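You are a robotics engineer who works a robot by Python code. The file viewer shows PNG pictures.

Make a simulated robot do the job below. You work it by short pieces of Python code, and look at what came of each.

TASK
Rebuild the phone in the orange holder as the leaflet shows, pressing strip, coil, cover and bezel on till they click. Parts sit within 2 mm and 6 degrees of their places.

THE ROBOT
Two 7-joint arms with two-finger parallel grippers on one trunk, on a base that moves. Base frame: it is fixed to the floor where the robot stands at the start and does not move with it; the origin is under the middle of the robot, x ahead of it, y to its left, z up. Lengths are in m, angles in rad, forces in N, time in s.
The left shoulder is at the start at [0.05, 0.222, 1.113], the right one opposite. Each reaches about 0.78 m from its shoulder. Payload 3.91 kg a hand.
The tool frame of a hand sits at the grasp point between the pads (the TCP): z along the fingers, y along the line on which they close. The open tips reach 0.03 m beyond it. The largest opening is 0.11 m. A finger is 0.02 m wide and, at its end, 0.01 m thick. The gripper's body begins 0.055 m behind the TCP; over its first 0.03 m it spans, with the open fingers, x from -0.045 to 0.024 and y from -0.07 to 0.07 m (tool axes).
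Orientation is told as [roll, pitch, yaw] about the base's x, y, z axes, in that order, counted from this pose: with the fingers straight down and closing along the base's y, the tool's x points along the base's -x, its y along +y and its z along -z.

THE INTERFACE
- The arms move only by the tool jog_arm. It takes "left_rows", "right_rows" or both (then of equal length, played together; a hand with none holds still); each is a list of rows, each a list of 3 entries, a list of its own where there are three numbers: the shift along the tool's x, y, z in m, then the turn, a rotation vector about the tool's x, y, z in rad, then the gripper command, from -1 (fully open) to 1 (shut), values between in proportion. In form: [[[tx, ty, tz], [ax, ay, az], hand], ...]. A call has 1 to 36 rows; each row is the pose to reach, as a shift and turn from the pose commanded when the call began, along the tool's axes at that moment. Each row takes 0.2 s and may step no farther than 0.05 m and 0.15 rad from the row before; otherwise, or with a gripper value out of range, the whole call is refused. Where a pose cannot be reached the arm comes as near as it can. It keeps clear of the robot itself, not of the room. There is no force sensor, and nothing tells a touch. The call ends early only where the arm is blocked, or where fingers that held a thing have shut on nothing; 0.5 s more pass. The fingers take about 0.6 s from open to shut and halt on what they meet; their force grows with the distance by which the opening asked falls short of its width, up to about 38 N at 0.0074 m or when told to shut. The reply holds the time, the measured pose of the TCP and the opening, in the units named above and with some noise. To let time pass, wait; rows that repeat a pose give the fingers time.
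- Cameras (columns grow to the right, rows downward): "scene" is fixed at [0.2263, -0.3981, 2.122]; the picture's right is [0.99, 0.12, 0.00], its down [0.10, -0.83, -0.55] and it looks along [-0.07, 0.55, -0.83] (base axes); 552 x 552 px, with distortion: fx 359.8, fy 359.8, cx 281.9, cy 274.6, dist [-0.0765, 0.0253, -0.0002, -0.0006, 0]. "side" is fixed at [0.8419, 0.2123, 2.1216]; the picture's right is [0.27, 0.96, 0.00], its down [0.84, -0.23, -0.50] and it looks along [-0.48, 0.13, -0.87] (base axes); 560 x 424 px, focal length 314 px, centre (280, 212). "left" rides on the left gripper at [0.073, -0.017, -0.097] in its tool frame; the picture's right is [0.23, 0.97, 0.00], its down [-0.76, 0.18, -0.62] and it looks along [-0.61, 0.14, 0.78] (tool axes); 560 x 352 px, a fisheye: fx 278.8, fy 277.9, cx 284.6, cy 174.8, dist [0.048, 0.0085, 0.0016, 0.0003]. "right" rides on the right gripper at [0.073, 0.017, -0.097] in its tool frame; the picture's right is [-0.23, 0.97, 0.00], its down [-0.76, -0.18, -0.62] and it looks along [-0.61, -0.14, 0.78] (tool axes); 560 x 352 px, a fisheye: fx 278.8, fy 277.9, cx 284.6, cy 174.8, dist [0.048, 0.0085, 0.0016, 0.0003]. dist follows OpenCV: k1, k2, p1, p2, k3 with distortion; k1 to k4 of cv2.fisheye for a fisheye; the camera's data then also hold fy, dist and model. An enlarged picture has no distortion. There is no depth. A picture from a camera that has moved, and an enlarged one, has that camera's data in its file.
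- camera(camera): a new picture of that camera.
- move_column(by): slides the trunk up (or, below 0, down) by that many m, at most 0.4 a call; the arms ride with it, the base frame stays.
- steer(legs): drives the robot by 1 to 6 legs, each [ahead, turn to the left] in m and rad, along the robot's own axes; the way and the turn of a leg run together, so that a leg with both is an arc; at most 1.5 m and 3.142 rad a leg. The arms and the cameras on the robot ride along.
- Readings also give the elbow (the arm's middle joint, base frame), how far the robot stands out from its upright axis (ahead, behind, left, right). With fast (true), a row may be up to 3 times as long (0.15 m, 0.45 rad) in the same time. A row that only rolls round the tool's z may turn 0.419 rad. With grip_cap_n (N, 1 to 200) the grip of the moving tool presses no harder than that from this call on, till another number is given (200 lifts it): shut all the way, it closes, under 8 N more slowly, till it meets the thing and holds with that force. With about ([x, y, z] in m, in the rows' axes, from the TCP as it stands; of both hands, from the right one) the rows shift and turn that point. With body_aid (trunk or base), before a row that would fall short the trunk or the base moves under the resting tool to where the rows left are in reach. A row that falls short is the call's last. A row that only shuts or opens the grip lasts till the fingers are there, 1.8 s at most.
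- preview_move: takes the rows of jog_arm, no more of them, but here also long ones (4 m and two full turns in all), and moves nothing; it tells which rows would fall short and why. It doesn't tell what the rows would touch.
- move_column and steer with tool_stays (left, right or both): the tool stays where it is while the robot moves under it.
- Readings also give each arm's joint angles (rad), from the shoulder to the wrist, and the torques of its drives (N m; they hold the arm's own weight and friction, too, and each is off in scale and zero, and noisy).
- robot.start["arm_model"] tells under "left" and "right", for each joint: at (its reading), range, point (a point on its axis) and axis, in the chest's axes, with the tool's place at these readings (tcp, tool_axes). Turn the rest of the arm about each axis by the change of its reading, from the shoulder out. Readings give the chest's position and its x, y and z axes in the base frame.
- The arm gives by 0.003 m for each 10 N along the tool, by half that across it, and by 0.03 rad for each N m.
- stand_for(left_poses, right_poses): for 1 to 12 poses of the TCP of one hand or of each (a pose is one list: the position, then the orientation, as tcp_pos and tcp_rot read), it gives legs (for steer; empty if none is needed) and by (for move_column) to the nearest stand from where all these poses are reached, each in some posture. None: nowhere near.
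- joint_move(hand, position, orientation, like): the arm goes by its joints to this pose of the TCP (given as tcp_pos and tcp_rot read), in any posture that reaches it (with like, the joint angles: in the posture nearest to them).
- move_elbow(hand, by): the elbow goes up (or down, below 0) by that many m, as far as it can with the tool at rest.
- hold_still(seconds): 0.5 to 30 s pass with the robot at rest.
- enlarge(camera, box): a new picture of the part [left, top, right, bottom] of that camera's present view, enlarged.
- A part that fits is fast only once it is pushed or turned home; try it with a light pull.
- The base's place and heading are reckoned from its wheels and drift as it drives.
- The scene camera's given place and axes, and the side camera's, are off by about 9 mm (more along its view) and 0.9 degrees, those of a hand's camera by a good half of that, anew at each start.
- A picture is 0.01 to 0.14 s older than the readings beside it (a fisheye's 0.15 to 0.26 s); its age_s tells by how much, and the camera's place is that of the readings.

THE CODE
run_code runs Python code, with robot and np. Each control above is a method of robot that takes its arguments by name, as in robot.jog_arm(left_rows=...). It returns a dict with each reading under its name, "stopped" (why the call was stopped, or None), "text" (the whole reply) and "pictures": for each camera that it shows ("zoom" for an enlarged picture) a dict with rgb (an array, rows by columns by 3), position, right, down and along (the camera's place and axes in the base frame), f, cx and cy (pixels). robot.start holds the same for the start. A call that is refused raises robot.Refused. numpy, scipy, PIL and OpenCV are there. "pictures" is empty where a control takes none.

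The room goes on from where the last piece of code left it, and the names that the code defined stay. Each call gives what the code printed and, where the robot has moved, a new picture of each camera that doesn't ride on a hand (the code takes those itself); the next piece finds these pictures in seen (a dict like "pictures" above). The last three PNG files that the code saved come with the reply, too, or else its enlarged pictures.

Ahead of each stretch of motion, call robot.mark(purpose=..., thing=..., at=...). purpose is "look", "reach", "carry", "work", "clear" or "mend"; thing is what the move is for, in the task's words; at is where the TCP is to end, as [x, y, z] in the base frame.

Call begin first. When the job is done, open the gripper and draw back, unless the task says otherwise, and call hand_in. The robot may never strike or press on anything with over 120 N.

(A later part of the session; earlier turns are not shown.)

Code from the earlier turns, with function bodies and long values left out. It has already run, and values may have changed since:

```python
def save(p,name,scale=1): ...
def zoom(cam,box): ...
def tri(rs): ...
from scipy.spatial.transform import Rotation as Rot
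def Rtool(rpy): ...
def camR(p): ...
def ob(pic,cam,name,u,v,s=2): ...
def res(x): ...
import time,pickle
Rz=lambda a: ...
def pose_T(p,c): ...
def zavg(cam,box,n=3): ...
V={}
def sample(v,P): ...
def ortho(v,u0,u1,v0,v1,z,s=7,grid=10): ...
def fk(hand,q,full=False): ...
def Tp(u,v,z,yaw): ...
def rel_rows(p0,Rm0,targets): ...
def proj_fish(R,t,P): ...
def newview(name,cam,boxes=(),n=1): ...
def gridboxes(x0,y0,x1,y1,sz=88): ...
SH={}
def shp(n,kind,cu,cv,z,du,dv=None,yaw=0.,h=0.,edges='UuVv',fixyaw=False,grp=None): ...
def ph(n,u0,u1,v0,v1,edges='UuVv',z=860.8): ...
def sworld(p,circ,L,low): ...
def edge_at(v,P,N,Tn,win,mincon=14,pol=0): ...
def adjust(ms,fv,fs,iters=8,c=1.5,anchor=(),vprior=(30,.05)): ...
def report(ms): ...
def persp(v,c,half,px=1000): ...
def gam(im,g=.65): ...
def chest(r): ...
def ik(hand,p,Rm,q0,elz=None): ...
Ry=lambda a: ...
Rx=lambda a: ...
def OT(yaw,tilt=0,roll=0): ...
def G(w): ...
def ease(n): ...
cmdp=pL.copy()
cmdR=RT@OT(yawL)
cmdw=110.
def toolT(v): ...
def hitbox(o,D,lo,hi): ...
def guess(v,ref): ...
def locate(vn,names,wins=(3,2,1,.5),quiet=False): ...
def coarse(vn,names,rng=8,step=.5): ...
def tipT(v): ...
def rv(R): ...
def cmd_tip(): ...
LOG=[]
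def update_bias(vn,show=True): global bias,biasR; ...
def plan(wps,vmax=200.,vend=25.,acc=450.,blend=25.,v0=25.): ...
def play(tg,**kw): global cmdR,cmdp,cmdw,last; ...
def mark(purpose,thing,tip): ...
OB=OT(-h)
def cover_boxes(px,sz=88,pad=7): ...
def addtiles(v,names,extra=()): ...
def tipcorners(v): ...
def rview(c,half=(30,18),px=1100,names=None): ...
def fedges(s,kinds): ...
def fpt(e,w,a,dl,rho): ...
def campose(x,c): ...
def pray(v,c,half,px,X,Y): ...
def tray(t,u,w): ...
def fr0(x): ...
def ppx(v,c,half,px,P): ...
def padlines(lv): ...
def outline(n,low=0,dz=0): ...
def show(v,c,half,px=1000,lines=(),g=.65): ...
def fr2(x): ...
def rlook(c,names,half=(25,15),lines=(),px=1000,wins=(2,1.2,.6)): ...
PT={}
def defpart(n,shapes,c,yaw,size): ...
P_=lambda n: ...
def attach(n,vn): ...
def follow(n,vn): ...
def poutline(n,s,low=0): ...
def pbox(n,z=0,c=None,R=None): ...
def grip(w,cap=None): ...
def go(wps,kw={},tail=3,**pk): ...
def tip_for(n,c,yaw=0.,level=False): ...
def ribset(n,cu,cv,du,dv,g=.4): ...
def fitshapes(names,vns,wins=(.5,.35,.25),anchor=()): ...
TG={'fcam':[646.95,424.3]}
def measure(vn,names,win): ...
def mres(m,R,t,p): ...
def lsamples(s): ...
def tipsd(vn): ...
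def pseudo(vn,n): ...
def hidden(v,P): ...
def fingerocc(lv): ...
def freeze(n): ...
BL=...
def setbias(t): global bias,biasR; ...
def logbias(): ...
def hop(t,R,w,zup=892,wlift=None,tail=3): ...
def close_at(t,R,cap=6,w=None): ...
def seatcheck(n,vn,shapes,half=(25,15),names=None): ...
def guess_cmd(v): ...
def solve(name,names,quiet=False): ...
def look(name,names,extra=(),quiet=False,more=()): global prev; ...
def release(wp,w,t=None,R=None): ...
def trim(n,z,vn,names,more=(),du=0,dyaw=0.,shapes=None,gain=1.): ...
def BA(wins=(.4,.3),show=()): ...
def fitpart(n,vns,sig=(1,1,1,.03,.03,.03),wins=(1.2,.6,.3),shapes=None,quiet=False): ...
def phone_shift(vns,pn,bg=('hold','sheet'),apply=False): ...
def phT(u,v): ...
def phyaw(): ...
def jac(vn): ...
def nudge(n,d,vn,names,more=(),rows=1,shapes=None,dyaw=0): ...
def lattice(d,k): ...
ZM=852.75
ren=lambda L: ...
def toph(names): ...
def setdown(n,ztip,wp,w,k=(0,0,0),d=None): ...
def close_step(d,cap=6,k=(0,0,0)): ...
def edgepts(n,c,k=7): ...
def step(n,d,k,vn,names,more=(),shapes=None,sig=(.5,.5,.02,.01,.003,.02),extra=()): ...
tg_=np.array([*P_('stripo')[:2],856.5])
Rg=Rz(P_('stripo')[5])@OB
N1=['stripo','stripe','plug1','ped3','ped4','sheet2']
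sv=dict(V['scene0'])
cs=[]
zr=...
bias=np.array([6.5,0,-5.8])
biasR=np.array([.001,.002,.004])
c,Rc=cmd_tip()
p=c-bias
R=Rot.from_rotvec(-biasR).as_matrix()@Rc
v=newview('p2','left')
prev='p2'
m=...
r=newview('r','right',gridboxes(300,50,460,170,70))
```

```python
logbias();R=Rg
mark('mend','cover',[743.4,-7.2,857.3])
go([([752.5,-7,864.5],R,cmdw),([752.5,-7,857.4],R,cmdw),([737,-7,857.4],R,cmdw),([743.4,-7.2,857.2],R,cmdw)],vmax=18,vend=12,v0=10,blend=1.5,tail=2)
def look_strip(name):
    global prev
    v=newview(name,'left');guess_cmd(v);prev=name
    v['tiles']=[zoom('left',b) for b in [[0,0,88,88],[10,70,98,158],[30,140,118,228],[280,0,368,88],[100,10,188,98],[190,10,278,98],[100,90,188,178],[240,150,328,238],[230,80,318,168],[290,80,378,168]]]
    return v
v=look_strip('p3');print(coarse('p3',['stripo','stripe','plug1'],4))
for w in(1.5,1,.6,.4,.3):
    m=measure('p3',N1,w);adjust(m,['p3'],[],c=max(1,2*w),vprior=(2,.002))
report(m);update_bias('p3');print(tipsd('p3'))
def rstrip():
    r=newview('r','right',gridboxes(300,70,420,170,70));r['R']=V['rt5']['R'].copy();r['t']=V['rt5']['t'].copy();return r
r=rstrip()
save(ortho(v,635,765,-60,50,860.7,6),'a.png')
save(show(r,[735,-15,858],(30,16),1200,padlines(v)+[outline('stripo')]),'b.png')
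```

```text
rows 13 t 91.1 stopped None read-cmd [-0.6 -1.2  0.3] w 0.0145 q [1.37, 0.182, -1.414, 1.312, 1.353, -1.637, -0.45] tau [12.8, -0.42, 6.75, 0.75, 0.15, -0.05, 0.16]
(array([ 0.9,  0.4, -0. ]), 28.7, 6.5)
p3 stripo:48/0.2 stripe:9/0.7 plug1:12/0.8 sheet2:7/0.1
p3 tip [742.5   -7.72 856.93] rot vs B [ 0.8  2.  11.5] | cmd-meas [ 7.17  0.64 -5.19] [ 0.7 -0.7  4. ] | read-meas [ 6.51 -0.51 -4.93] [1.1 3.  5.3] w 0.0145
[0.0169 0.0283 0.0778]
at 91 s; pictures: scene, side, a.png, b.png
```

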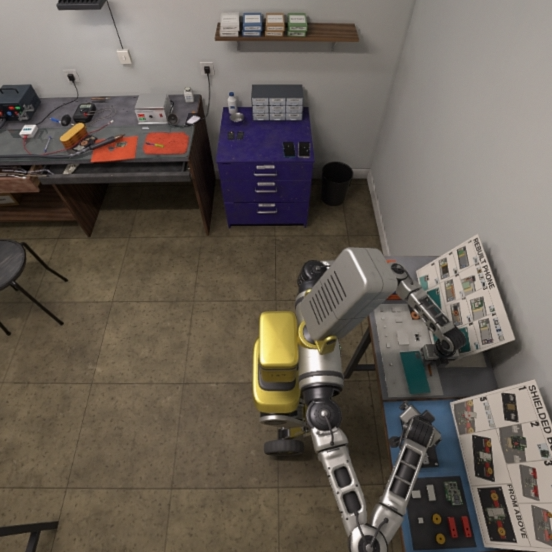

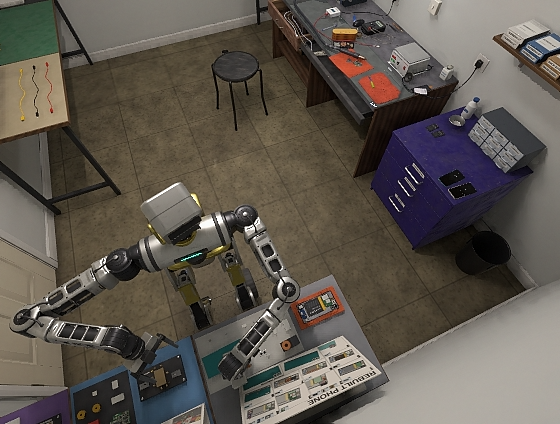

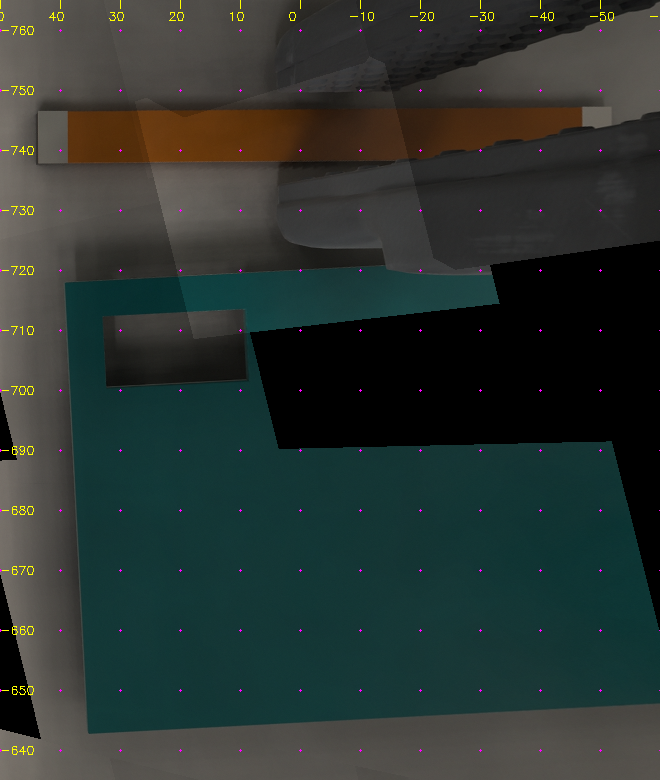

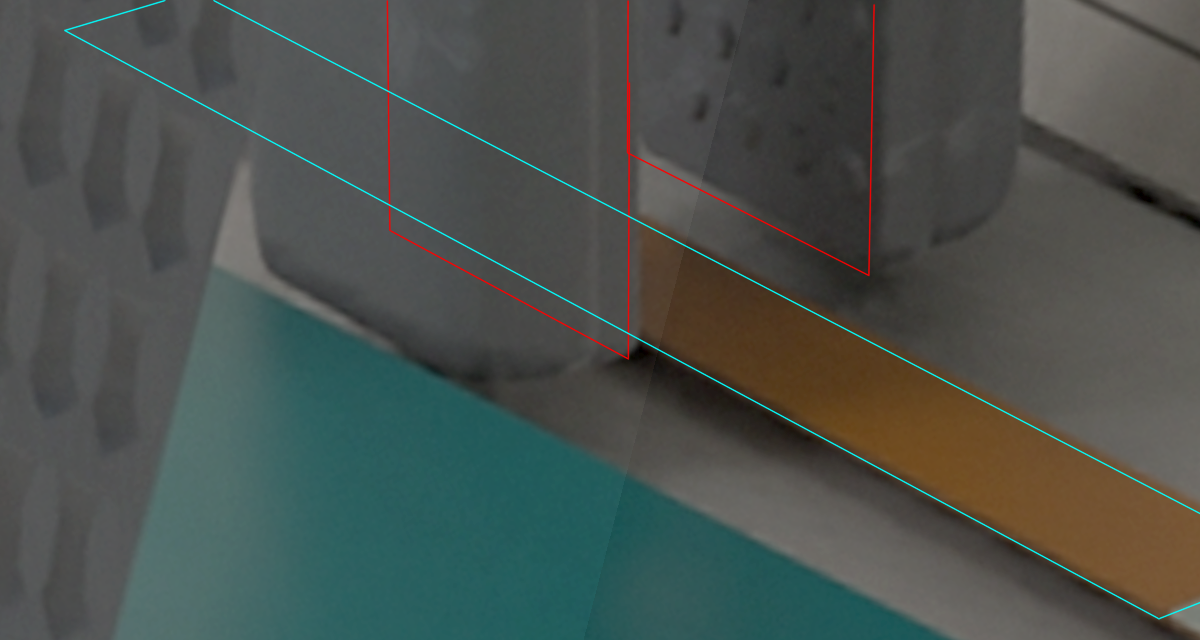

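```python
mark('reach','strip',[743.4,-7.5,853.9])
defpart('strip',['stripo','stripe','plug1','plug2'],[*P_('stripo')[:2],ZM],P_('stripo')[5],[8.96,99.6,2.4])
p1,R1,w=lattice([1,0,-3],(0,0,0));play([((cmdp+p1)/2,R1,w),(p1,R1,w),(p1,R1,0)],grip_cap_n=5);time.sleep(1)
v=look_strip('p4');r=rstrip()
shp('cover2','far',684.5,-40.3,860.7,*P_('cover')[3:5],yaw=.052);SH['cover2']['n']=50
shp('cwin2','near',707.2,20.7,860.7,11.8,23.6,yaw=.052)
for w in(1.5,.8,.4):
    m=measure('p3',['cover2'],w)+measure('r',['cover2'],w);adjust(m,[],['cover2'],anchor=[('cover2',j) for j in(2,3,4)])
print(P_('cover2'));report(m)
for w in(1.5,1,.6,.4,.3):
    m=measure('p4',['stripo','stripe','plug1','cover2','sheet2'],w);adjust(m,['p4'],[],c=max(1,2*w),vprior=(1,.001))
report(m);update_bias('p4')
save(show(v,[743,0,855],(26,40),700,padlines(v)+[outline('stripo')]),'a.png')
save(show(r,[740,-18,856],(26,16),1200,padlines(v)+[outline('stripo')]),'b.png')
```

```text
rows 3 t 92.0 stopped None read-cmd [ 0.7 -0.6  1. ] w 0.0086 q [1.367, 0.182, -1.415, 1.307, 1.351, -1.634, -0.456] tau [12.99, -1.15, 7.18, 0.27, 0.18, -0.11, 0.09]
[684.5928 -40.2949 860.7002  75.4928 155.3112   0.0549   0.    ]
p3 cover2:31/0.3
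r cover2:32/0.4
p4 stripo:25/0.2 stripe:8/0.7 plug1:12/0.8 cover2:29/0.1 sheet2:6/0.1
p4 tip [743.76  -6.68 854.03] rot vs B [ 3.1  1.7 12.4] | cmd-meas [ 6.91 -0.39 -5.29] [-1.6 -0.3  3. ] | read-meas [ 7.54 -0.94 -4.33] [-1.2  3.3  5.4] w 0.0086
at 92 s; pictures: scene, side, a.png, b.png
```

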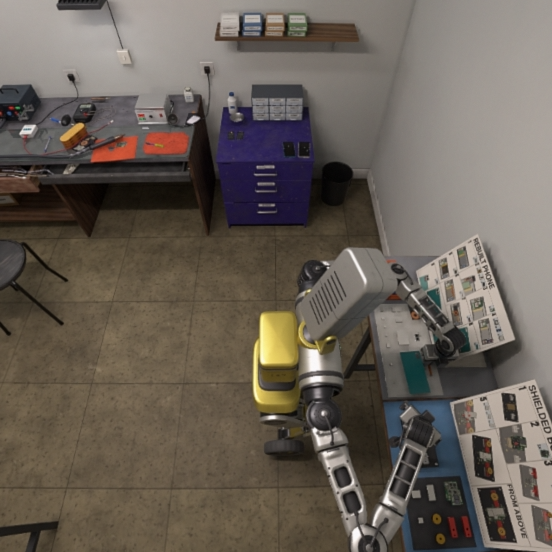

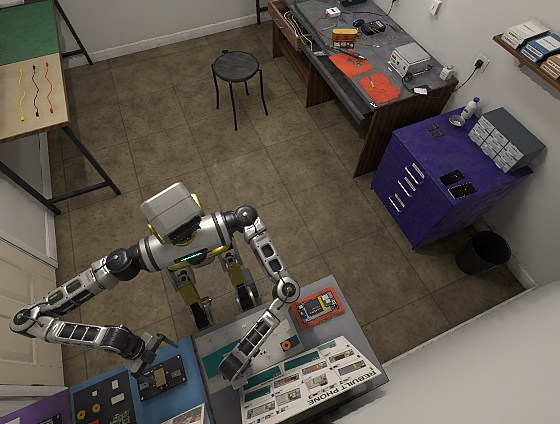

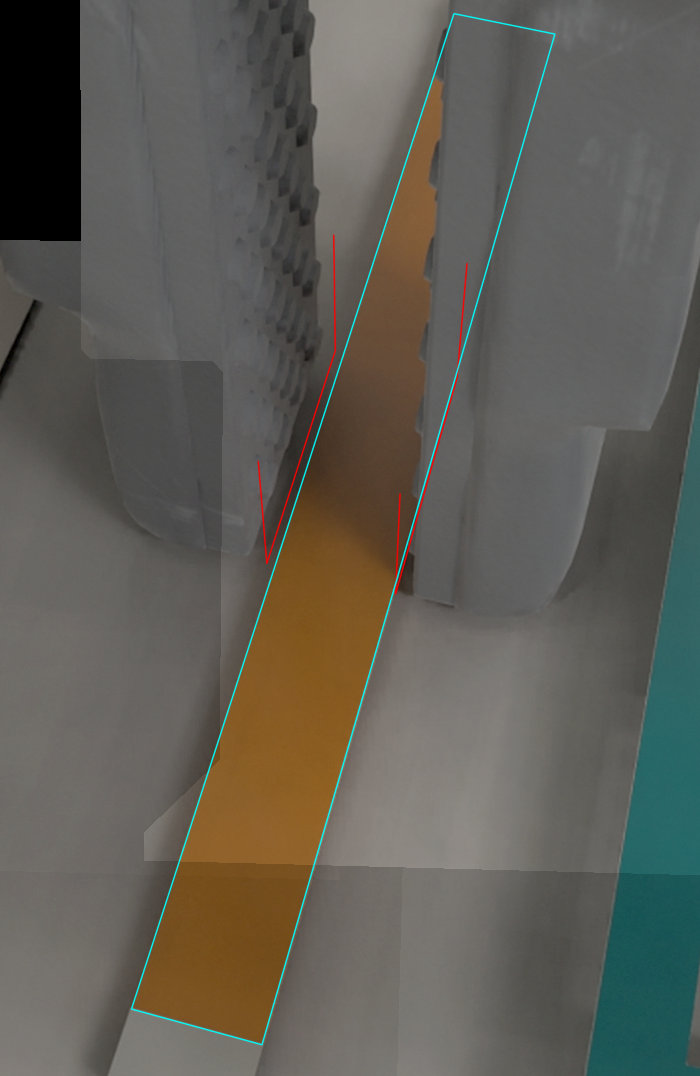

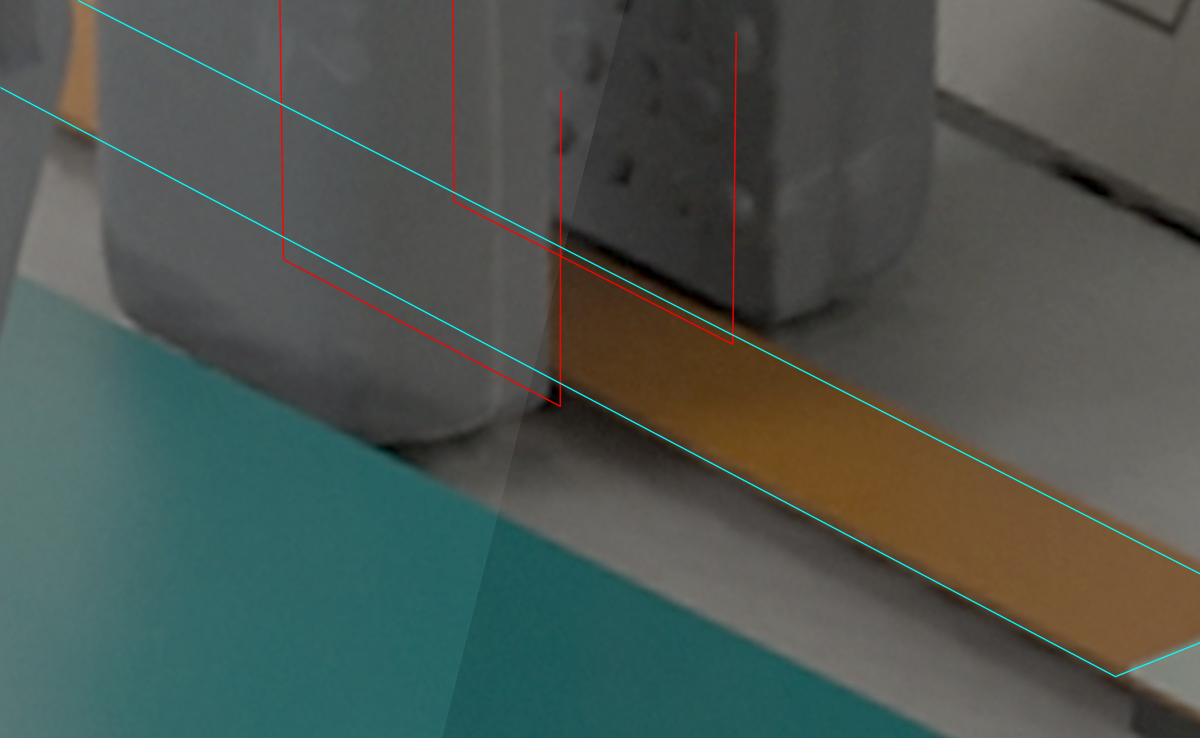

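```python
logbias();p=PT['strip'];t0_,R0_=tipT(V['p4']);p['c'][0]=t0_[0];p['R']=Rz(rv(R0_@OB.T)[2]);attach('strip','p4')
TG['strip']=[663.1,344.32,862.7]
t,R=tip_for('strip',TG['strip'],-.002);t[2]=869.2
mark('carry','strip',t);hop(t,R,0,zup=895)
L8=['mainpcb@','sh1@','sh2@','rl1@','rl2@','batbox@','batband@','spkw@','hold','sheet']
sp=lambda z:np.array([[663+a,b,z] for a in(-5,5) for b in np.linspace(295,395,12)])
v=look('p5',L8,extra=[sp(870),sp(863)]);logbias();follow('strip','p5')
RP=['hold','sheet','batbox@','batband@','spkw@','sh1@']
rlook([660,335,867],RP,(45,16))
fitpart('strip',['p5','r'],sig=(.5,.7,.5,.01,.02,.01),shapes=['stripo','stripe','plug1','plug2']);attach('strip','p5');print('err',PT['strip']['c'][:2]-TG['strip'][:2])
L=padlines(v)+[poutline('strip','stripo'),outline('mcon@'),outline('scon@')]
save(show(V['r'],[662,335,867],(30,16),1100,L),'b.png');save(show(v,[660,365,866],(32,40),900,L,.55),'a.png')
```

```text
in hand [-0.55 -0.    1.28]
rows 17 t 95.5 stopped None read-cmd [-1.3 -0.1  0.7] w 0.0086 q [1.265, 1.271, -1.304, 1.861, 1.471, -1.574, -0.997] tau [7.17, 2.68, 7.23, 0.04, 0.17, -0.03, 0.09]
p5 mainpcb@:54/0.7 sh1@:32/0.3 sh2@:38/0.4 rl1@:21/1.7 rl2@:33/1.5 batbox@:63/1.3 batband@:38/0.8 spkw@:44/0.4 hold:54/0.4 sheet:24/0.3
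inliers 296 of 401 sd [0.01 0.01 0.01]
p5 tip [662.45 344.38 868.67] rot vs B [ 6.1 -0.  -2.8] | cmd-meas [ 5.43  1.46 -5.1 ] [-1.8 -0.   2.9] | read-meas [ 4.23  1.42 -4.37] [ 0.9 -2.   4.6] w 0.0086
r hold:34/0.1 sheet:70/0.1 batbox@:65/0.5 batband@:14/0.2 spkw@:44/0.1 sh1@:36/0.3
strip fit [662.45 343.8  867.58] mrad [ 3.6 -3.3 -3.1] moved [-0.   -0.03  0.19] p5.stripo:28/0.1 p5.stripe:8/0.2 p5.plug1:12/1.4 r.stripo:29/0.0 r.stripe:8/0.1 r.plug2:12/0.4
 in hand [-0.59 -0.01  1.09]
err [-0.653  -0.5209]
at 96 s; pictures: scene, side, b.png, a.png
```

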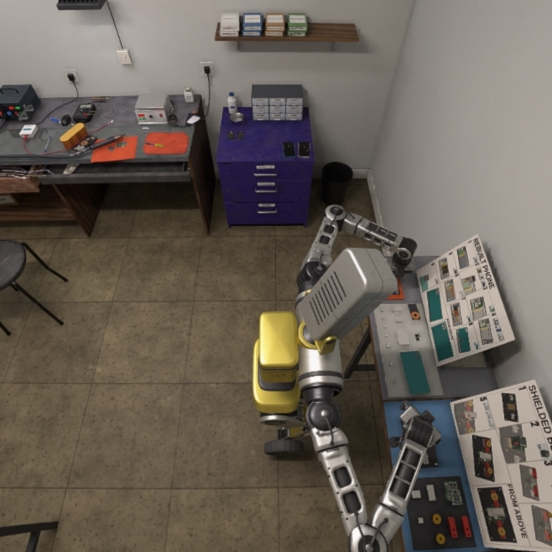

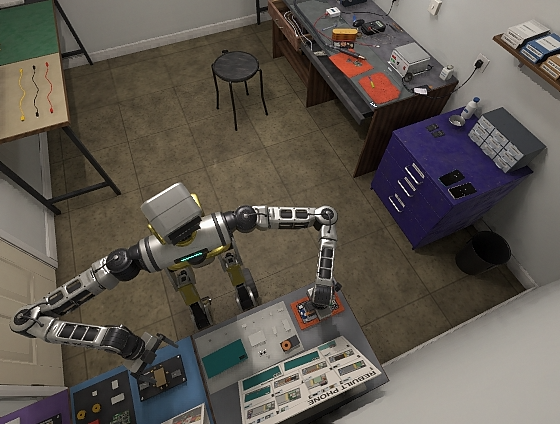

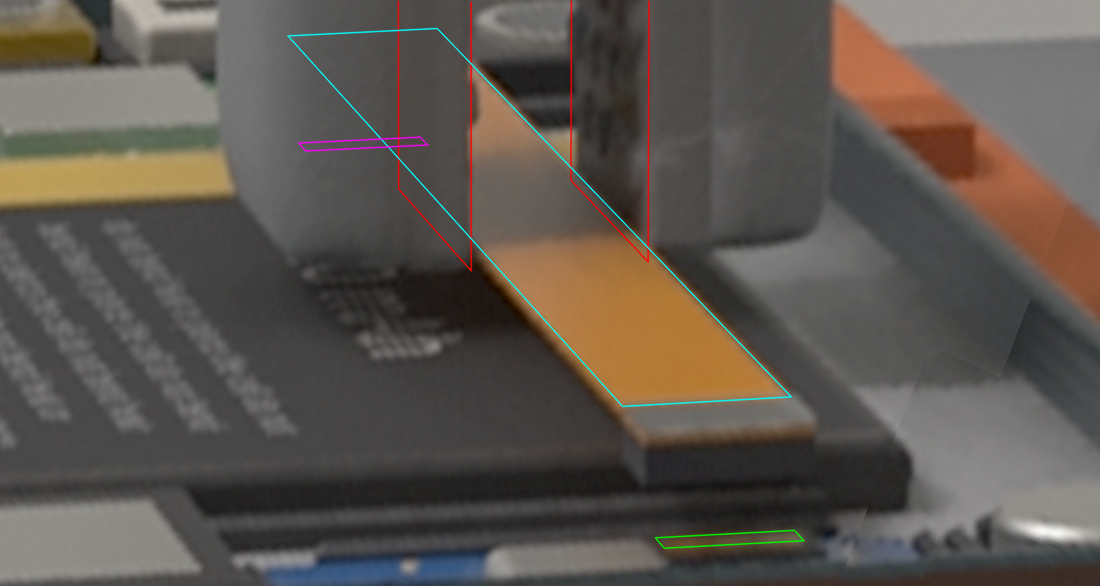

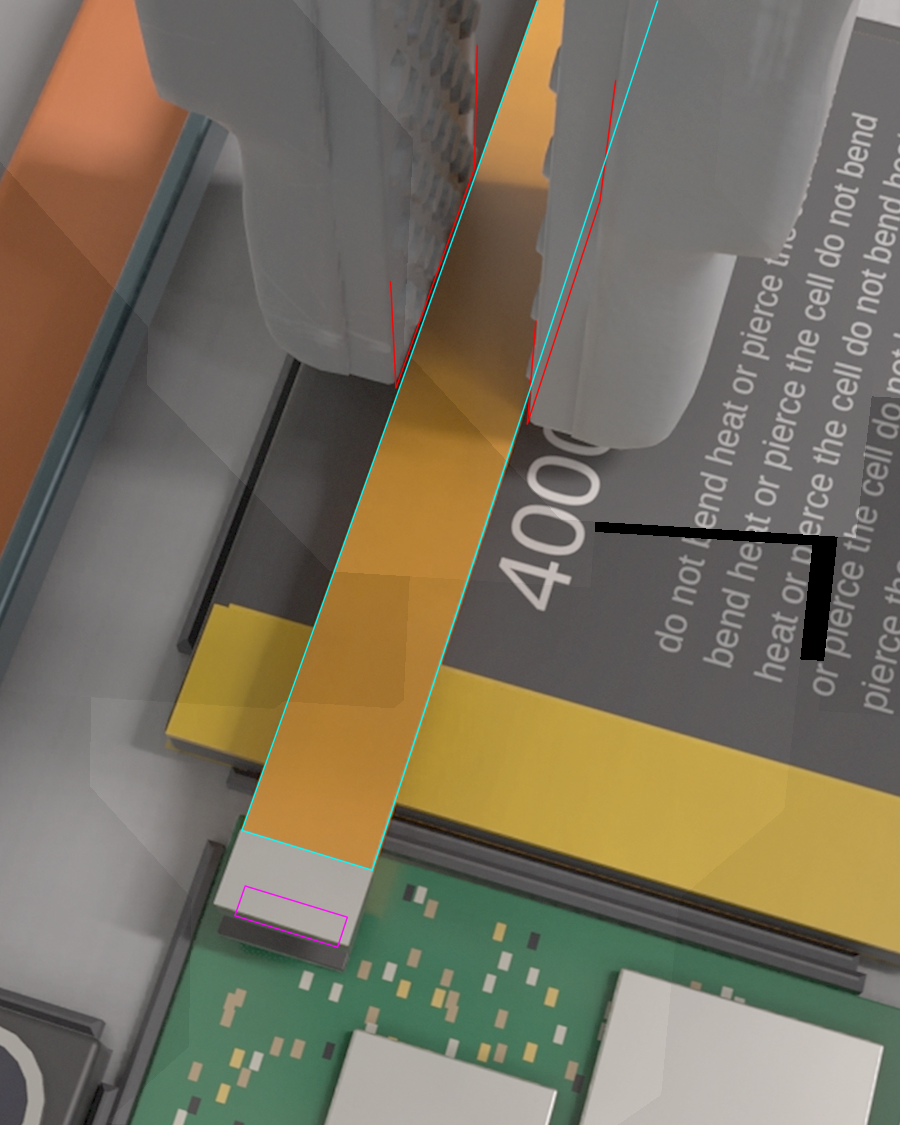

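```python
V['rp5']=V['r']
top=['rl1@','rl2@','flens@','earslot@'];mb=['mainpcb@','sh1@','sh2@','mcon@'];bt=['batbox@','batband@'];bg=['hold','sheet']
visP={'m3':top+bg+['ribb','yband'],'c6':top+bg+['yband'],'m11':top+mb+bg+['ribb','yband'],'t3':top+mb+bg,'t4':top+mb+bg,'t5':top+mb+bt+bg+['spkw@','scon@','subpcb@'],'p5':top+mb[:3]+bt+bg+['spkw@'],
 'b4':bg+['ribb','ribb2','scon@','subpcb@'],'v3':bg+['ribb','ribb2','spkw@','scon@'],'s4':bg+['ribb','ribb2','yband','spkw@'],'rt5':bg+bt+['spkw@','sh1@','sh2@','mcon@'],'rp5':bg+bt+['spkw@','sh1@','flens@'],'rc6':bg+['rl1@','rl2@','yband','ribb']}
def BAP(wins=(.5,.35,.25),show=()):
    fs=[n for n in dict.fromkeys(sum(visP.values(),[])) if n not in bg]
    for w in wins:
        m=sum([measure(k,visP[k],w) for k in visP],[]);adjust(m,list(visP),fs,c=.6,iters=10,anchor=[('yband',2)],vprior=(1,.01))
    report([x for x in m if x['v'] in show]);return fs
for n in BAP(show=('t5','p5','rp5')): print(n,P_(n).round(3))
update_bias('p5');follow('strip','p5');fitpart('strip',['p5','rp5'],sig=(.5,.7,.5,.01,.02,.01));attach('strip','p5')
c=(P_('mcon@')+P_('scon@'))/2;TG['strip']=[c[0],c[1],862.7];d=P_('mcon@')-P_('scon@');print(TG['strip'],'yaw',-d[0]/d[1],'err',PT['strip']['c'][:2]-c[:2])
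```

```text
t5 rl1@:33/0.3 rl2@:33/0.2 earslot@:13/0.1 mainpcb@:57/0.2 sh1@:57/0.1 sh2@:26/0.2 mcon@:20/0.1 batbox@:87/0.1 batband@:42/0.1 hold:37/0.4 sheet:24/0.1 spkw@:42/0.1 scon@:20/0.1 subpcb@:33/0.1
p5 rl1@:21/0.1 rl2@:33/0.1 mainpcb@:53/0.2 sh1@:32/0.1 sh2@:38/0.1 batbox@:58/0.5 batband@:38/0.1 hold:54/0.2 sheet:24/0.2 spkw@:42/0.1
rp5 hold:34/0.0 sheet:70/0.0 batbox@:62/0.1 batband@:14/0.1 spkw@:42/0.2 sh1@:35/0.2 flens@:26/0.4
rl1@ [679.091 422.743 865.936   8.384   8.2     0.      0.   ]
rl2@ [679.046 409.805 865.928   8.375   8.2    -0.      0.   ]
flens@ [647.053 424.482 865.52    5.228   5.3    -0.003   0.   ]
earslot@ [661.799 423.644 864.777   9.975   4.011  -0.003   0.   ]
ribb [676.768 345.602 862.09    1.267  59.559  -0.003   1.384]
yband [648.013 377.598 860.785  55.749   9.991  -0.003   0.   ]
mainpcb@ [644.647 400.639 861.749  48.675  29.9     0.005   0.   ]
sh1@ [631.752 400.602 863.257  17.912  23.87    0.004   0.   ]
sh2@ [649.625 405.408 863.191  13.922  15.491   0.005   0.   ]
mcon@ [663.13  391.692 862.782   7.325   2.133  -0.      0.   ]
batbox@ [647.644 346.148 864.711  55.636  73.69   -0.002   3.263]
batband@ [647.787 377.458 864.771  54.954  10.623  -0.002   0.   ]
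spkw@ [627.861 294.639 865.353  10.977  14.028  -0.004   0.   ]
scon@ [663.053 296.908 862.559   7.396   2.144  -0.012   0.   ]
subpcb@ [655.991 292.494 861.47   33.899  16.915  -0.004   0.   ]
ribb2 [647.934 307.831 862.018  45.225   1.245  -0.003   1.46 ]
p5 tip [662.36 344.41 868.71] rot vs B [ 6.1 -1.8 -3.4] | cmd-meas [ 5.53  1.42 -5.13] [-1.9  1.7  3.4] | read-meas [ 4.33  1.39 -4.41] [ 0.9 -0.2  5.2] w 0.0086
strip fit [662.36 343.84 867.57] mrad [ 4.6 -5.6 -3.5] moved [ 0.01  0.   -0.04] p5.stripo:28/0.1 p5.stripe:8/0.2 p5.plug1:12/1.4 rp5.stripo:29/0.0 rp5.stripe:8/0.1 rp5.plug2:12/0.4
 in hand [-0.58  0.    1.13]
[np.float64(663.0913103355338), np.float64(344.2998840477234), 862.7] yaw -0.0008145693524438811 err [-0.7309 -0.4644]
at 96 s; pictures: none, as the robot has not moved
```

```python
setdown('strip',865.2,9,15,d=np.array([1,0,-3.]))
def stripcheck(vn,z=862.7,keep=False):
    v=look(vn,L8,extra=[sp(865),sp(863)],quiet=True);p=PT['strip']
    if not keep: p['c']=np.array([*TG['strip'][:2],z]);p['R']=np.eye(3)
    rlook([660,335,865],RP,(45,16));V['r'+vn]=V['r']
    fitpart('strip',[vn,'r'],sig=(1,1,1,.02,.05,.02));print('off',p['c'][:2]-TG['strip'][:2],'plug tops',poutline('strip','plug1')[:4].mean(0),poutline('strip','plug2')[:4].mean(0))
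    L=padlines(v)+[poutline('strip','stripo')]
    save(np.vstack([show(V['r'],[663,300,864],(16,6),1000,L),show(v,[663,389,864],(16,9),1000,L,.55)]),'a.png');return v
v=stripcheck('p6')
```

```text
step [ 1.  0. -3.] leaves [ 0.2691 -0.4644] tip z 865.7092268914909
rows 5 t 96.6 stopped None read-cmd [-0.6 -2.   0.5] w 0.0147 q [1.26, 1.265, -1.306, 1.854, 1.468, -1.569, -0.998] tau [7.17, 2.8, 7.23, 0.26, 0.12, 0.02, 0.17]
inliers 385 of 397 sd [0.   0.   0.01]
p6 tip [664.25 344.51 865.99] rot vs B [ 5.4 -0.6 -2.8] | cmd-meas [ 4.63  1.32 -5.42] [-1.2  0.6  2.8] | read-meas [ 4.04 -0.64 -4.89] [1.6 0.6 4.6] w 0.0147
r hold:30/0.1 sheet:70/0.0 batbox@:61/0.1 batband@:22/0.1 spkw@:42/0.3 sh1@:35/0.2
strip fit [663.22 343.71 862.67] mrad [-4.5  0.3 -3.7] moved [ 0.13 -0.58 -0.03] p6.stripo:50/0.2 p6.stripe:8/0.2 p6.plug1:12/1.4 r.stripo:12/0.6 r.stripe:8/0.1 r.plug2:11/0.4
off [ 0.1253 -0.5849] plug tops [663.3296 391.0615 864.9408] [663.0783 296.4155 865.3864]
at 97 s; pictures: scene, side, a.png
```

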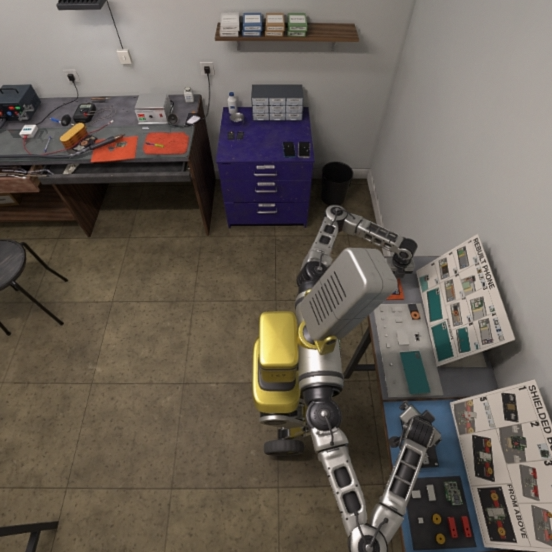

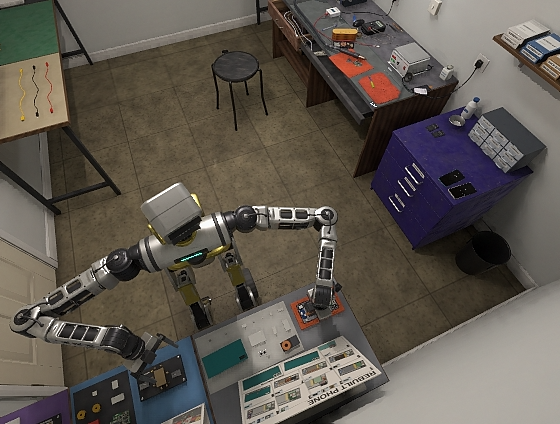

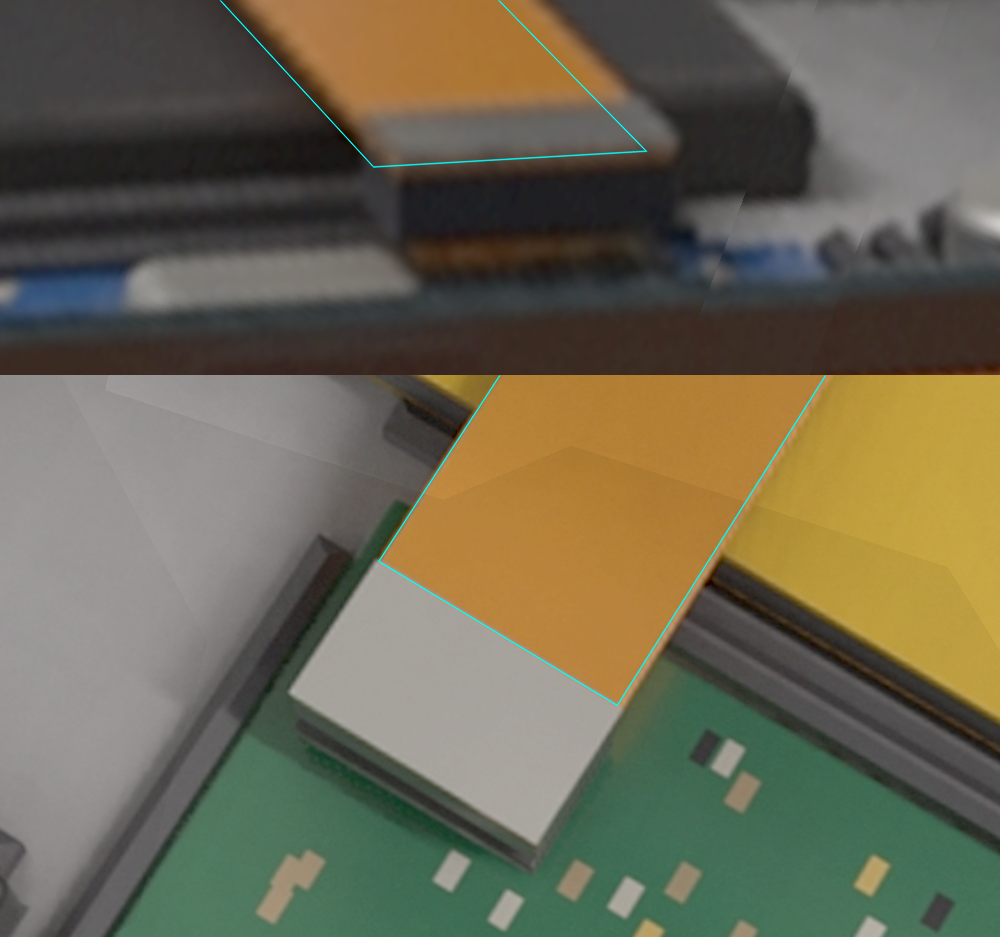

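```python
p=PT['strip'];p['c']=np.array([664.1,343.9,864.5]);p['R']=np.eye(3)
v=stripcheck('p6',keep=True)
L=padlines(v)+[poutline('strip','stripo')]
save(np.vstack([show(V['r'],[663,340,866],(20,9),1000,L),show(v,[663,345,865],(20,16),1000,L,.55)]),'b.png')
for l in LOG[-14:]: print(l['v'],(Rz(-.134)@(l['cmdp']-[.2636,.016,1.1128])*1000).round(2),(tipT(V[l['v']])[0]).round(2))
```

```text
inliers 374 of 393 sd [0.   0.   0.01]
p6 tip [664.25 344.5  865.97] rot vs B [ 5.6 -0.4 -3. ] | cmd-meas [ 4.64  1.34 -5.4 ] [-1.3  0.4  3. ] | read-meas [ 4.04 -0.63 -4.87] [1.4 0.4 4.8] w 0.0147
r hold:30/0.1 sheet:70/0.0 batbox@:61/0.1 batband@:23/0.1 spkw@:42/0.3 sh1@:35/0.2
strip fit [663.31 344.16 864.44] mrad [ -1.1 -10.    8.6] moved [-0.79  0.26 -0.06] p6.stripo:35/1.2 p6.stripe:9/0.3 p6.plug1:12/1.5 r.stripo:26/0.6 r.stripe:8/0.2 r.plug2:10/0.4
off [ 0.2174 -0.1392] plug tops [662.8137 391.4968 866.8687] [663.7263 296.8538 866.9915]
t1 [ 406.77  111.2  -228.23] [663.98  94.76 860.7 ]
t2 [ 406.77  111.2  -228.23] [664.01  94.76 860.62]
t3 [ 391.34  364.26 -219.32] [648.94 346.6  869.92]
t4 [ 390.34  364.26 -222.32] [647.82 346.81 867.02]
t5 [ 390.34  364.26 -222.32] [647.68 346.7  866.89]
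p1 [ 485.56    9.6  -232.92] [741.34  -6.52 857.3 ]
p1 [ 485.56    9.6  -232.92] [741.34  -6.52 857.3 ]
p2 [ 485.56    9.6  -224.92] [742.65  -6.83 864.34]
p3 [ 486.3     9.24 -232.06] [742.5   -7.72 856.93]
p4 [ 487.3     9.24 -235.06] [743.76  -6.68 854.03]
p5 [ 405.89  362.4  -220.22] [662.36 344.41 868.71]
p5 [ 405.89  362.4  -220.22] [662.36 344.41 868.71]
p6 [ 406.89  362.39 -223.22] [664.25 344.5  865.97]
p6 [ 406.89  362.39 -223.22] [664.25 344.5  865.97]
at 97 s; pictures: a.png, b.png
```

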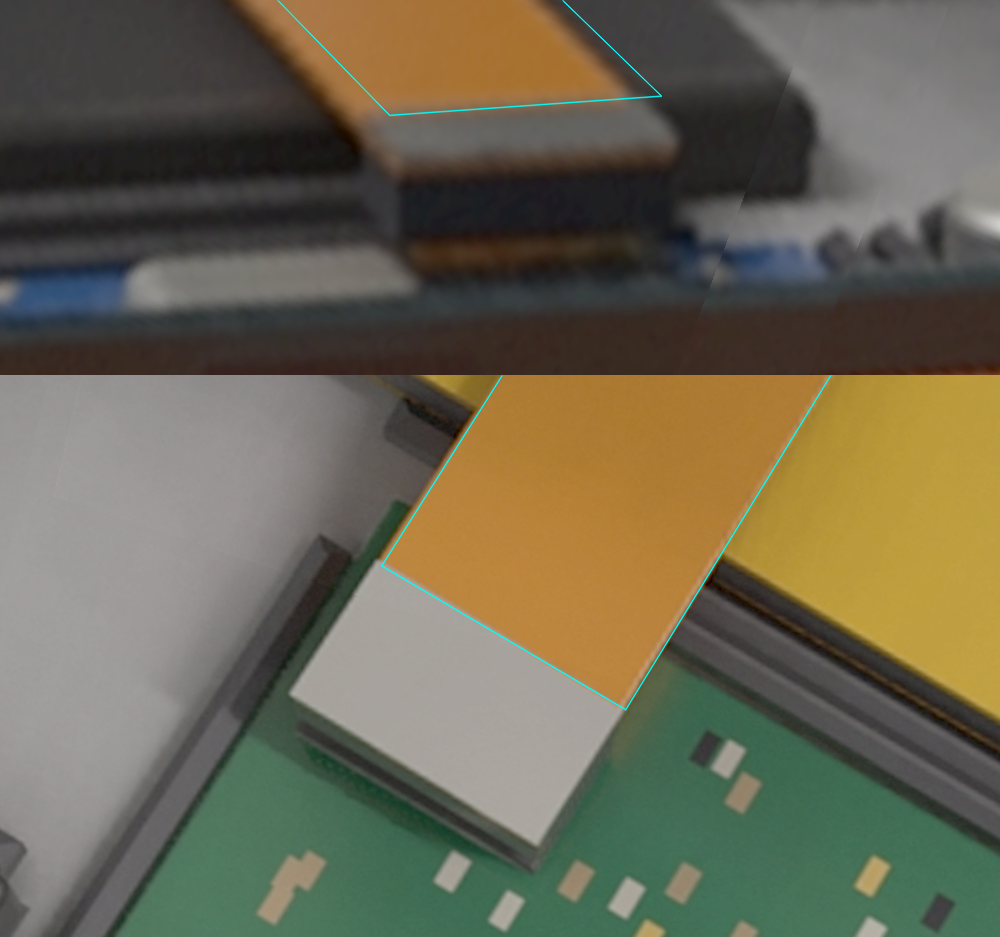

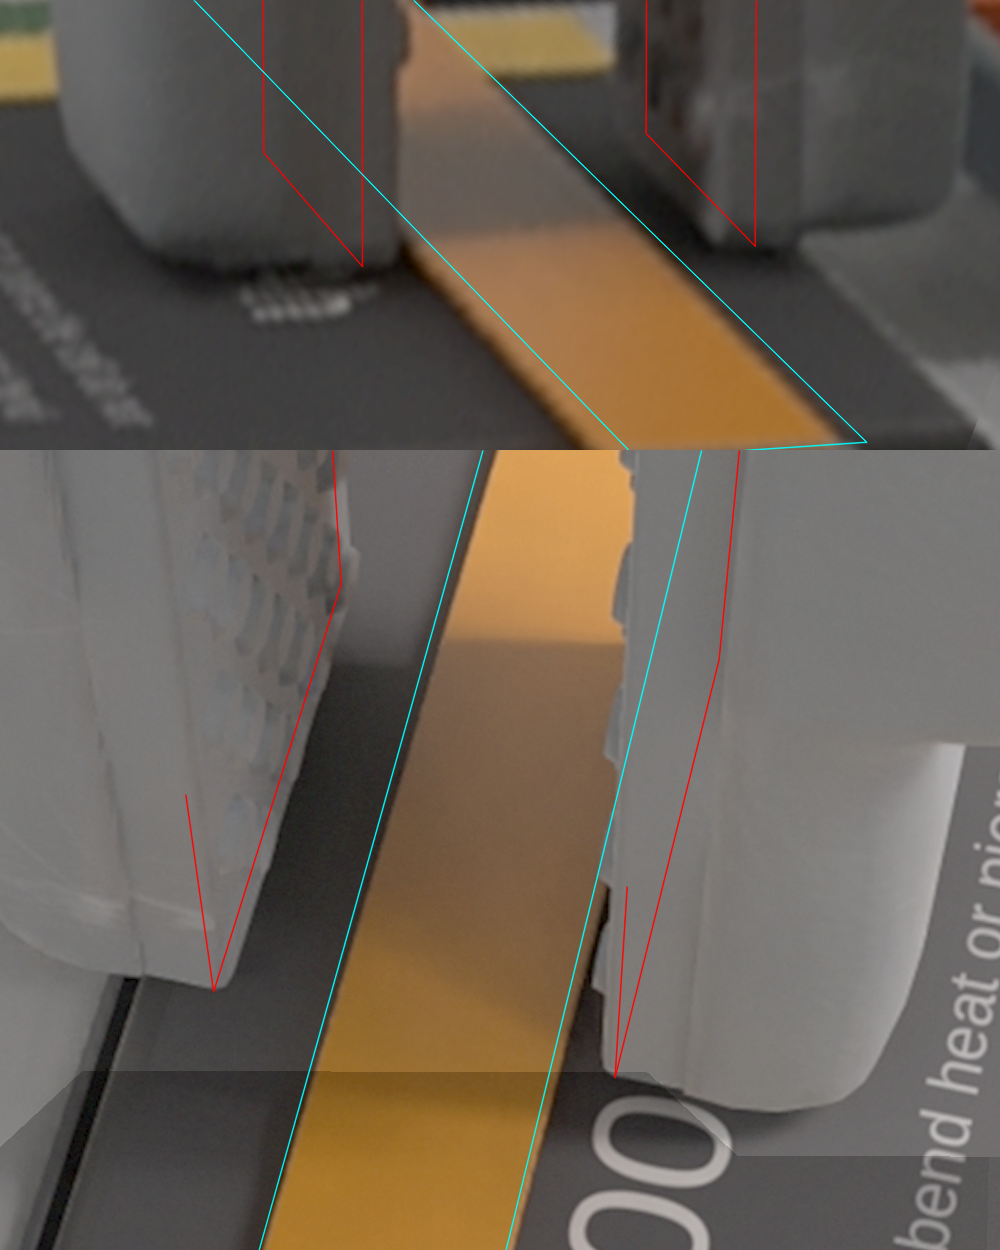

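```python
p['c']=np.array([662.85,344.1,864.4]);p['R']=np.eye(3)
fitpart('strip',['p6','r'],sig=(1,1,1,.02,.05,.02),wins=(.8,.5,.3));print('off',p['c'][:2]-TG['strip'][:2],'plug tops',poutline('strip','plug1')[:4].mean(0),poutline('strip','plug2')[:4].mean(0))
L=padlines(v)+[poutline('strip','stripo')]
save(np.vstack([show(V['r'],[663,300,864],(16,6),1000,L),show(v,[663,389,864],(16,9),1000,L,.55)]),'a.png')
```

```text
strip fit [662.89 344.16 864.48] mrad [-0.2 -2.9 -2.9] moved [0.04 0.06 0.08] p6.stripo:50/0.1 p6.stripe:8/0.2 p6.plug1:12/1.4 r.stripo:46/0.1 r.stripe:8/0.1 r.plug2:12/0.4
off [-0.1981 -0.1361] plug tops [662.9605 391.5003 866.9505] [662.7842 296.853  866.99  ]
at 97 s; pictures: a.png
```

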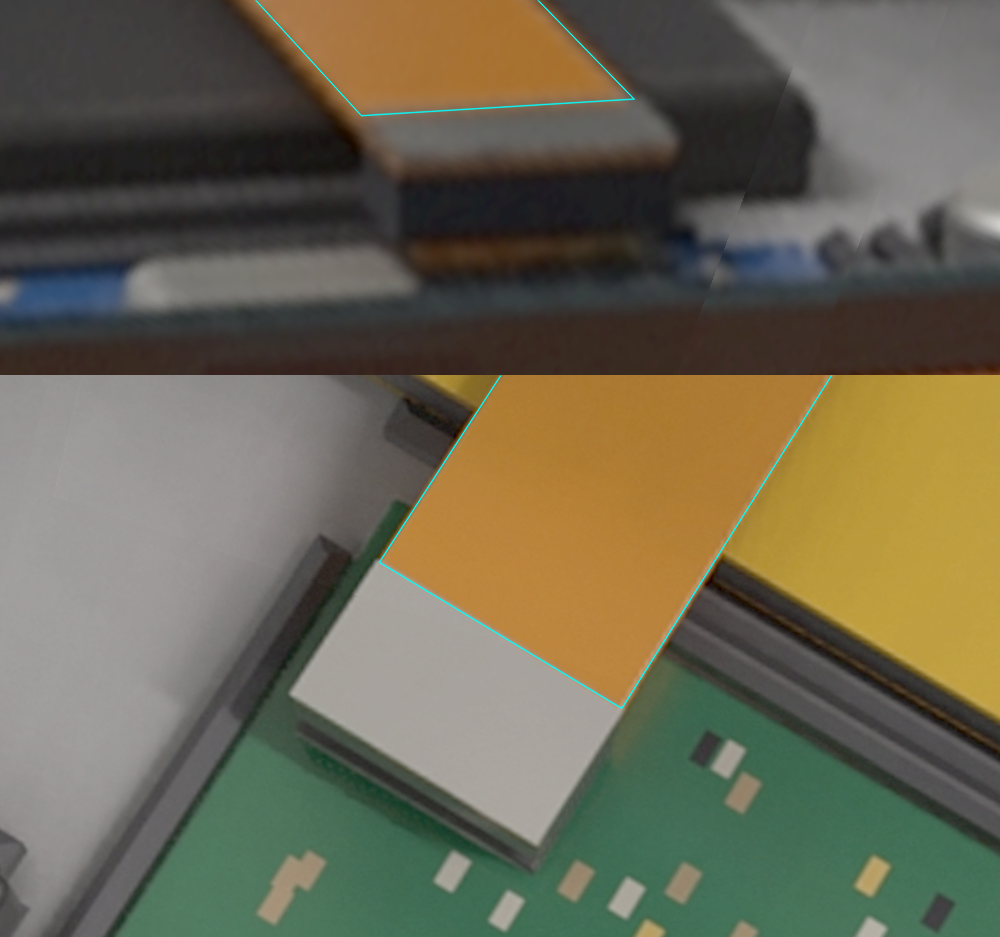

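```python
def pressrows(c,ztop,zend,w,R=None,zclear=None):
    p,R1=tipT(V[prev]);R=R1 if R is None else R;zc=zclear or ztop+3.5
    one=lambda t,ww:plan([(t,R,ww)])[-1]
    rows=[one([p[0],p[1],(p[2]+zc)/2+.5],cmdw),one([c[0],c[1],zc],cmdw),one([c[0],c[1],zc],w)]
    n=int(np.ceil((zc-zend)/2.2));rows+=[one([c[0],c[1],zc+(zend-zc)*(i+1)/n],w) for i in range(n)]
    return rows+[rows[-1]]*2
mark('work','strip',[662.9,344.2,865.1])
play(pressrows([662.9,344.2],866.9,860.6,0),grip_cap_n=15);time.sleep(.8)
p['c'][2]=862.8
v=stripcheck('p7',keep=True)
```

```text
rows 10 t 99.3 stopped None read-cmd [-0.5 -0.4  4.2] w 0.0 q [1.253, 1.271, -1.302, 1.859, 1.464, -1.562, -0.998] tau [4.23, 1.35, 4.45, -0.33, 0.15, 0.36, 0.14]
inliers 379 of 401 sd [0.01 0.   0.01]
p7 tip [662.56 344.52 865.51] rot vs B [ 5.5 -6.1 -2.2] | cmd-meas [  4.98   1.02 -10.31] [-1.3  6.1  2.2] | read-meas [ 4.64  0.72 -6.11] [1.4 1.1 3. ] w 0.0
r hold:37/0.1 sheet:70/0.0 batbox@:61/0.1 batband@:15/0.1 spkw@:42/0.3 sh1@:35/0.2
strip fit [663.   343.96 863.03] mrad [-5.1 -3.3 -3.3] moved [ 0.11 -0.21  0.23] p7.stripo:19/0.4 p7.stripe:8/0.2 p7.plug1:12/1.4 r.stripo:19/0.1 r.stripe:8/0.1 r.plug2:11/0.4
off [-0.0888 -0.3445] plug tops [663.0908 391.3033 865.2767] [662.8707 296.6574 865.7758]
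at 99 s; pictures: scene, side, a.png
```

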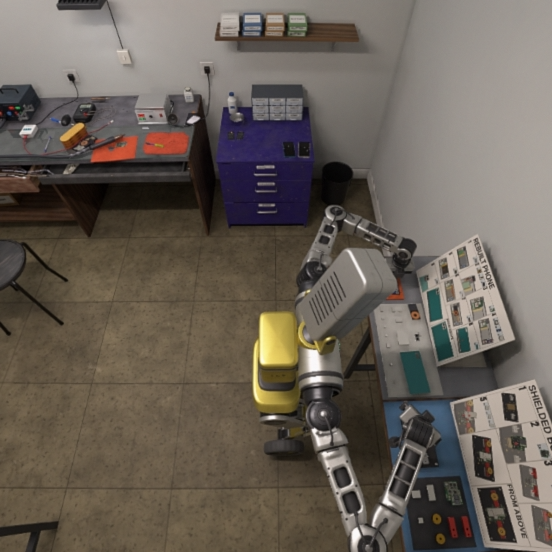

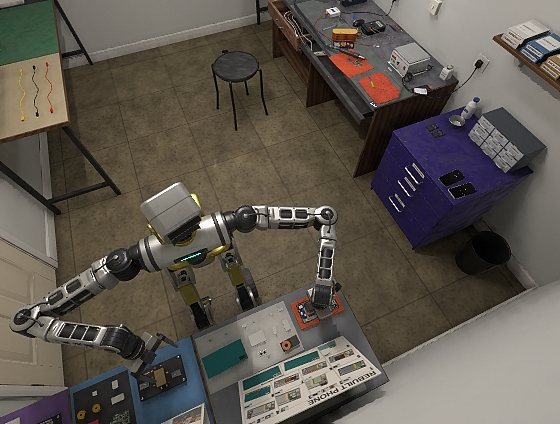

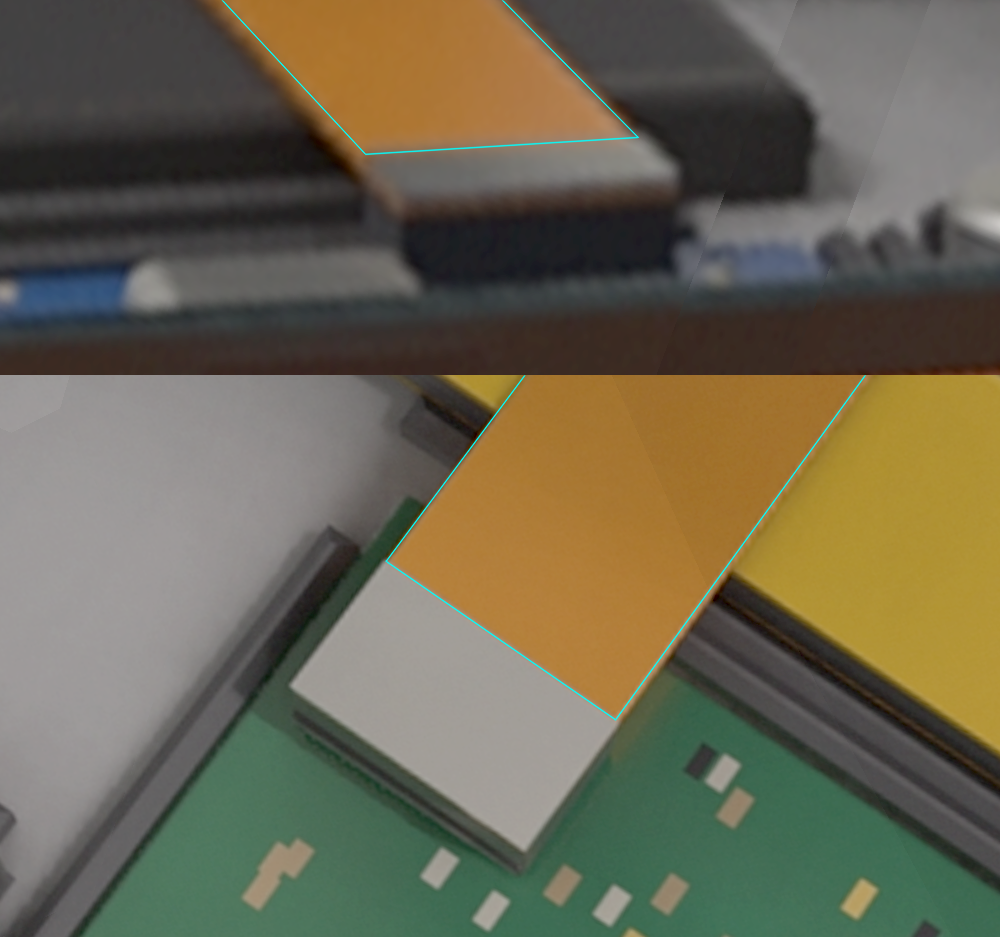

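```python
bias,biasR=BL[-1][1].copy(),BL[-1][2].copy()
def dz(d,n,tail=2,w=None,**kw):
    tg=[(cmdp+np.array([0,0,d*(i+1)/n/1000]),cmdR,cmdw if w is None else w) for i in range(n)];play(tg+[tg[-1]]*tail,**kw);time.sleep(.8)
b0,bR0=bias.copy(),biasR.copy()
dz(-4,2);bias=np.array([4.98,1.02,-14.2]);biasR=np.array([-.001,.008,.002])
v=stripcheck('p8',keep=True)
```

```text
rows 4 t 100.2 stopped None read-cmd [-0.6 -0.5  8.1] w 0.0 q [1.251, 1.271, -1.302, 1.857, 1.463, -1.56, -0.998] tau [2.19, 0.52, 1.82, -0.47, 0.07, 0.71, 0.12]
inliers 379 of 399 sd [0.   0.   0.01]
p8 tip [662.59 344.51 865.43] rot vs B [ 6.1 -8.6 -2.1] | cmd-meas [  4.95   1.03 -14.23] [-1.9  8.6  2.1] | read-meas [ 4.53  0.7  -6.13] [2.9 2.6 1.9] w 0.0
r hold:37/0.1 sheet:70/0.0 batbox@:59/0.1 batband@:15/0.1 spkw@:42/0.2 sh1@:35/0.2
strip fit [663.01 343.94 862.99] mrad [-5.7 -4.4 -2.7] moved [ 0.   -0.02 -0.04] p8.stripo:19/0.2 p8.stripe:8/0.2 p8.plug1:12/1.3 r.stripo:19/0.1 r.stripe:8/0.1 r.plug2:12/0.4
off [-0.0859 -0.3614] plug tops [663.0637 391.2878 865.2077] [662.8984 296.6422 865.7649]
at 100 s; pictures: scene, side, a.png
```

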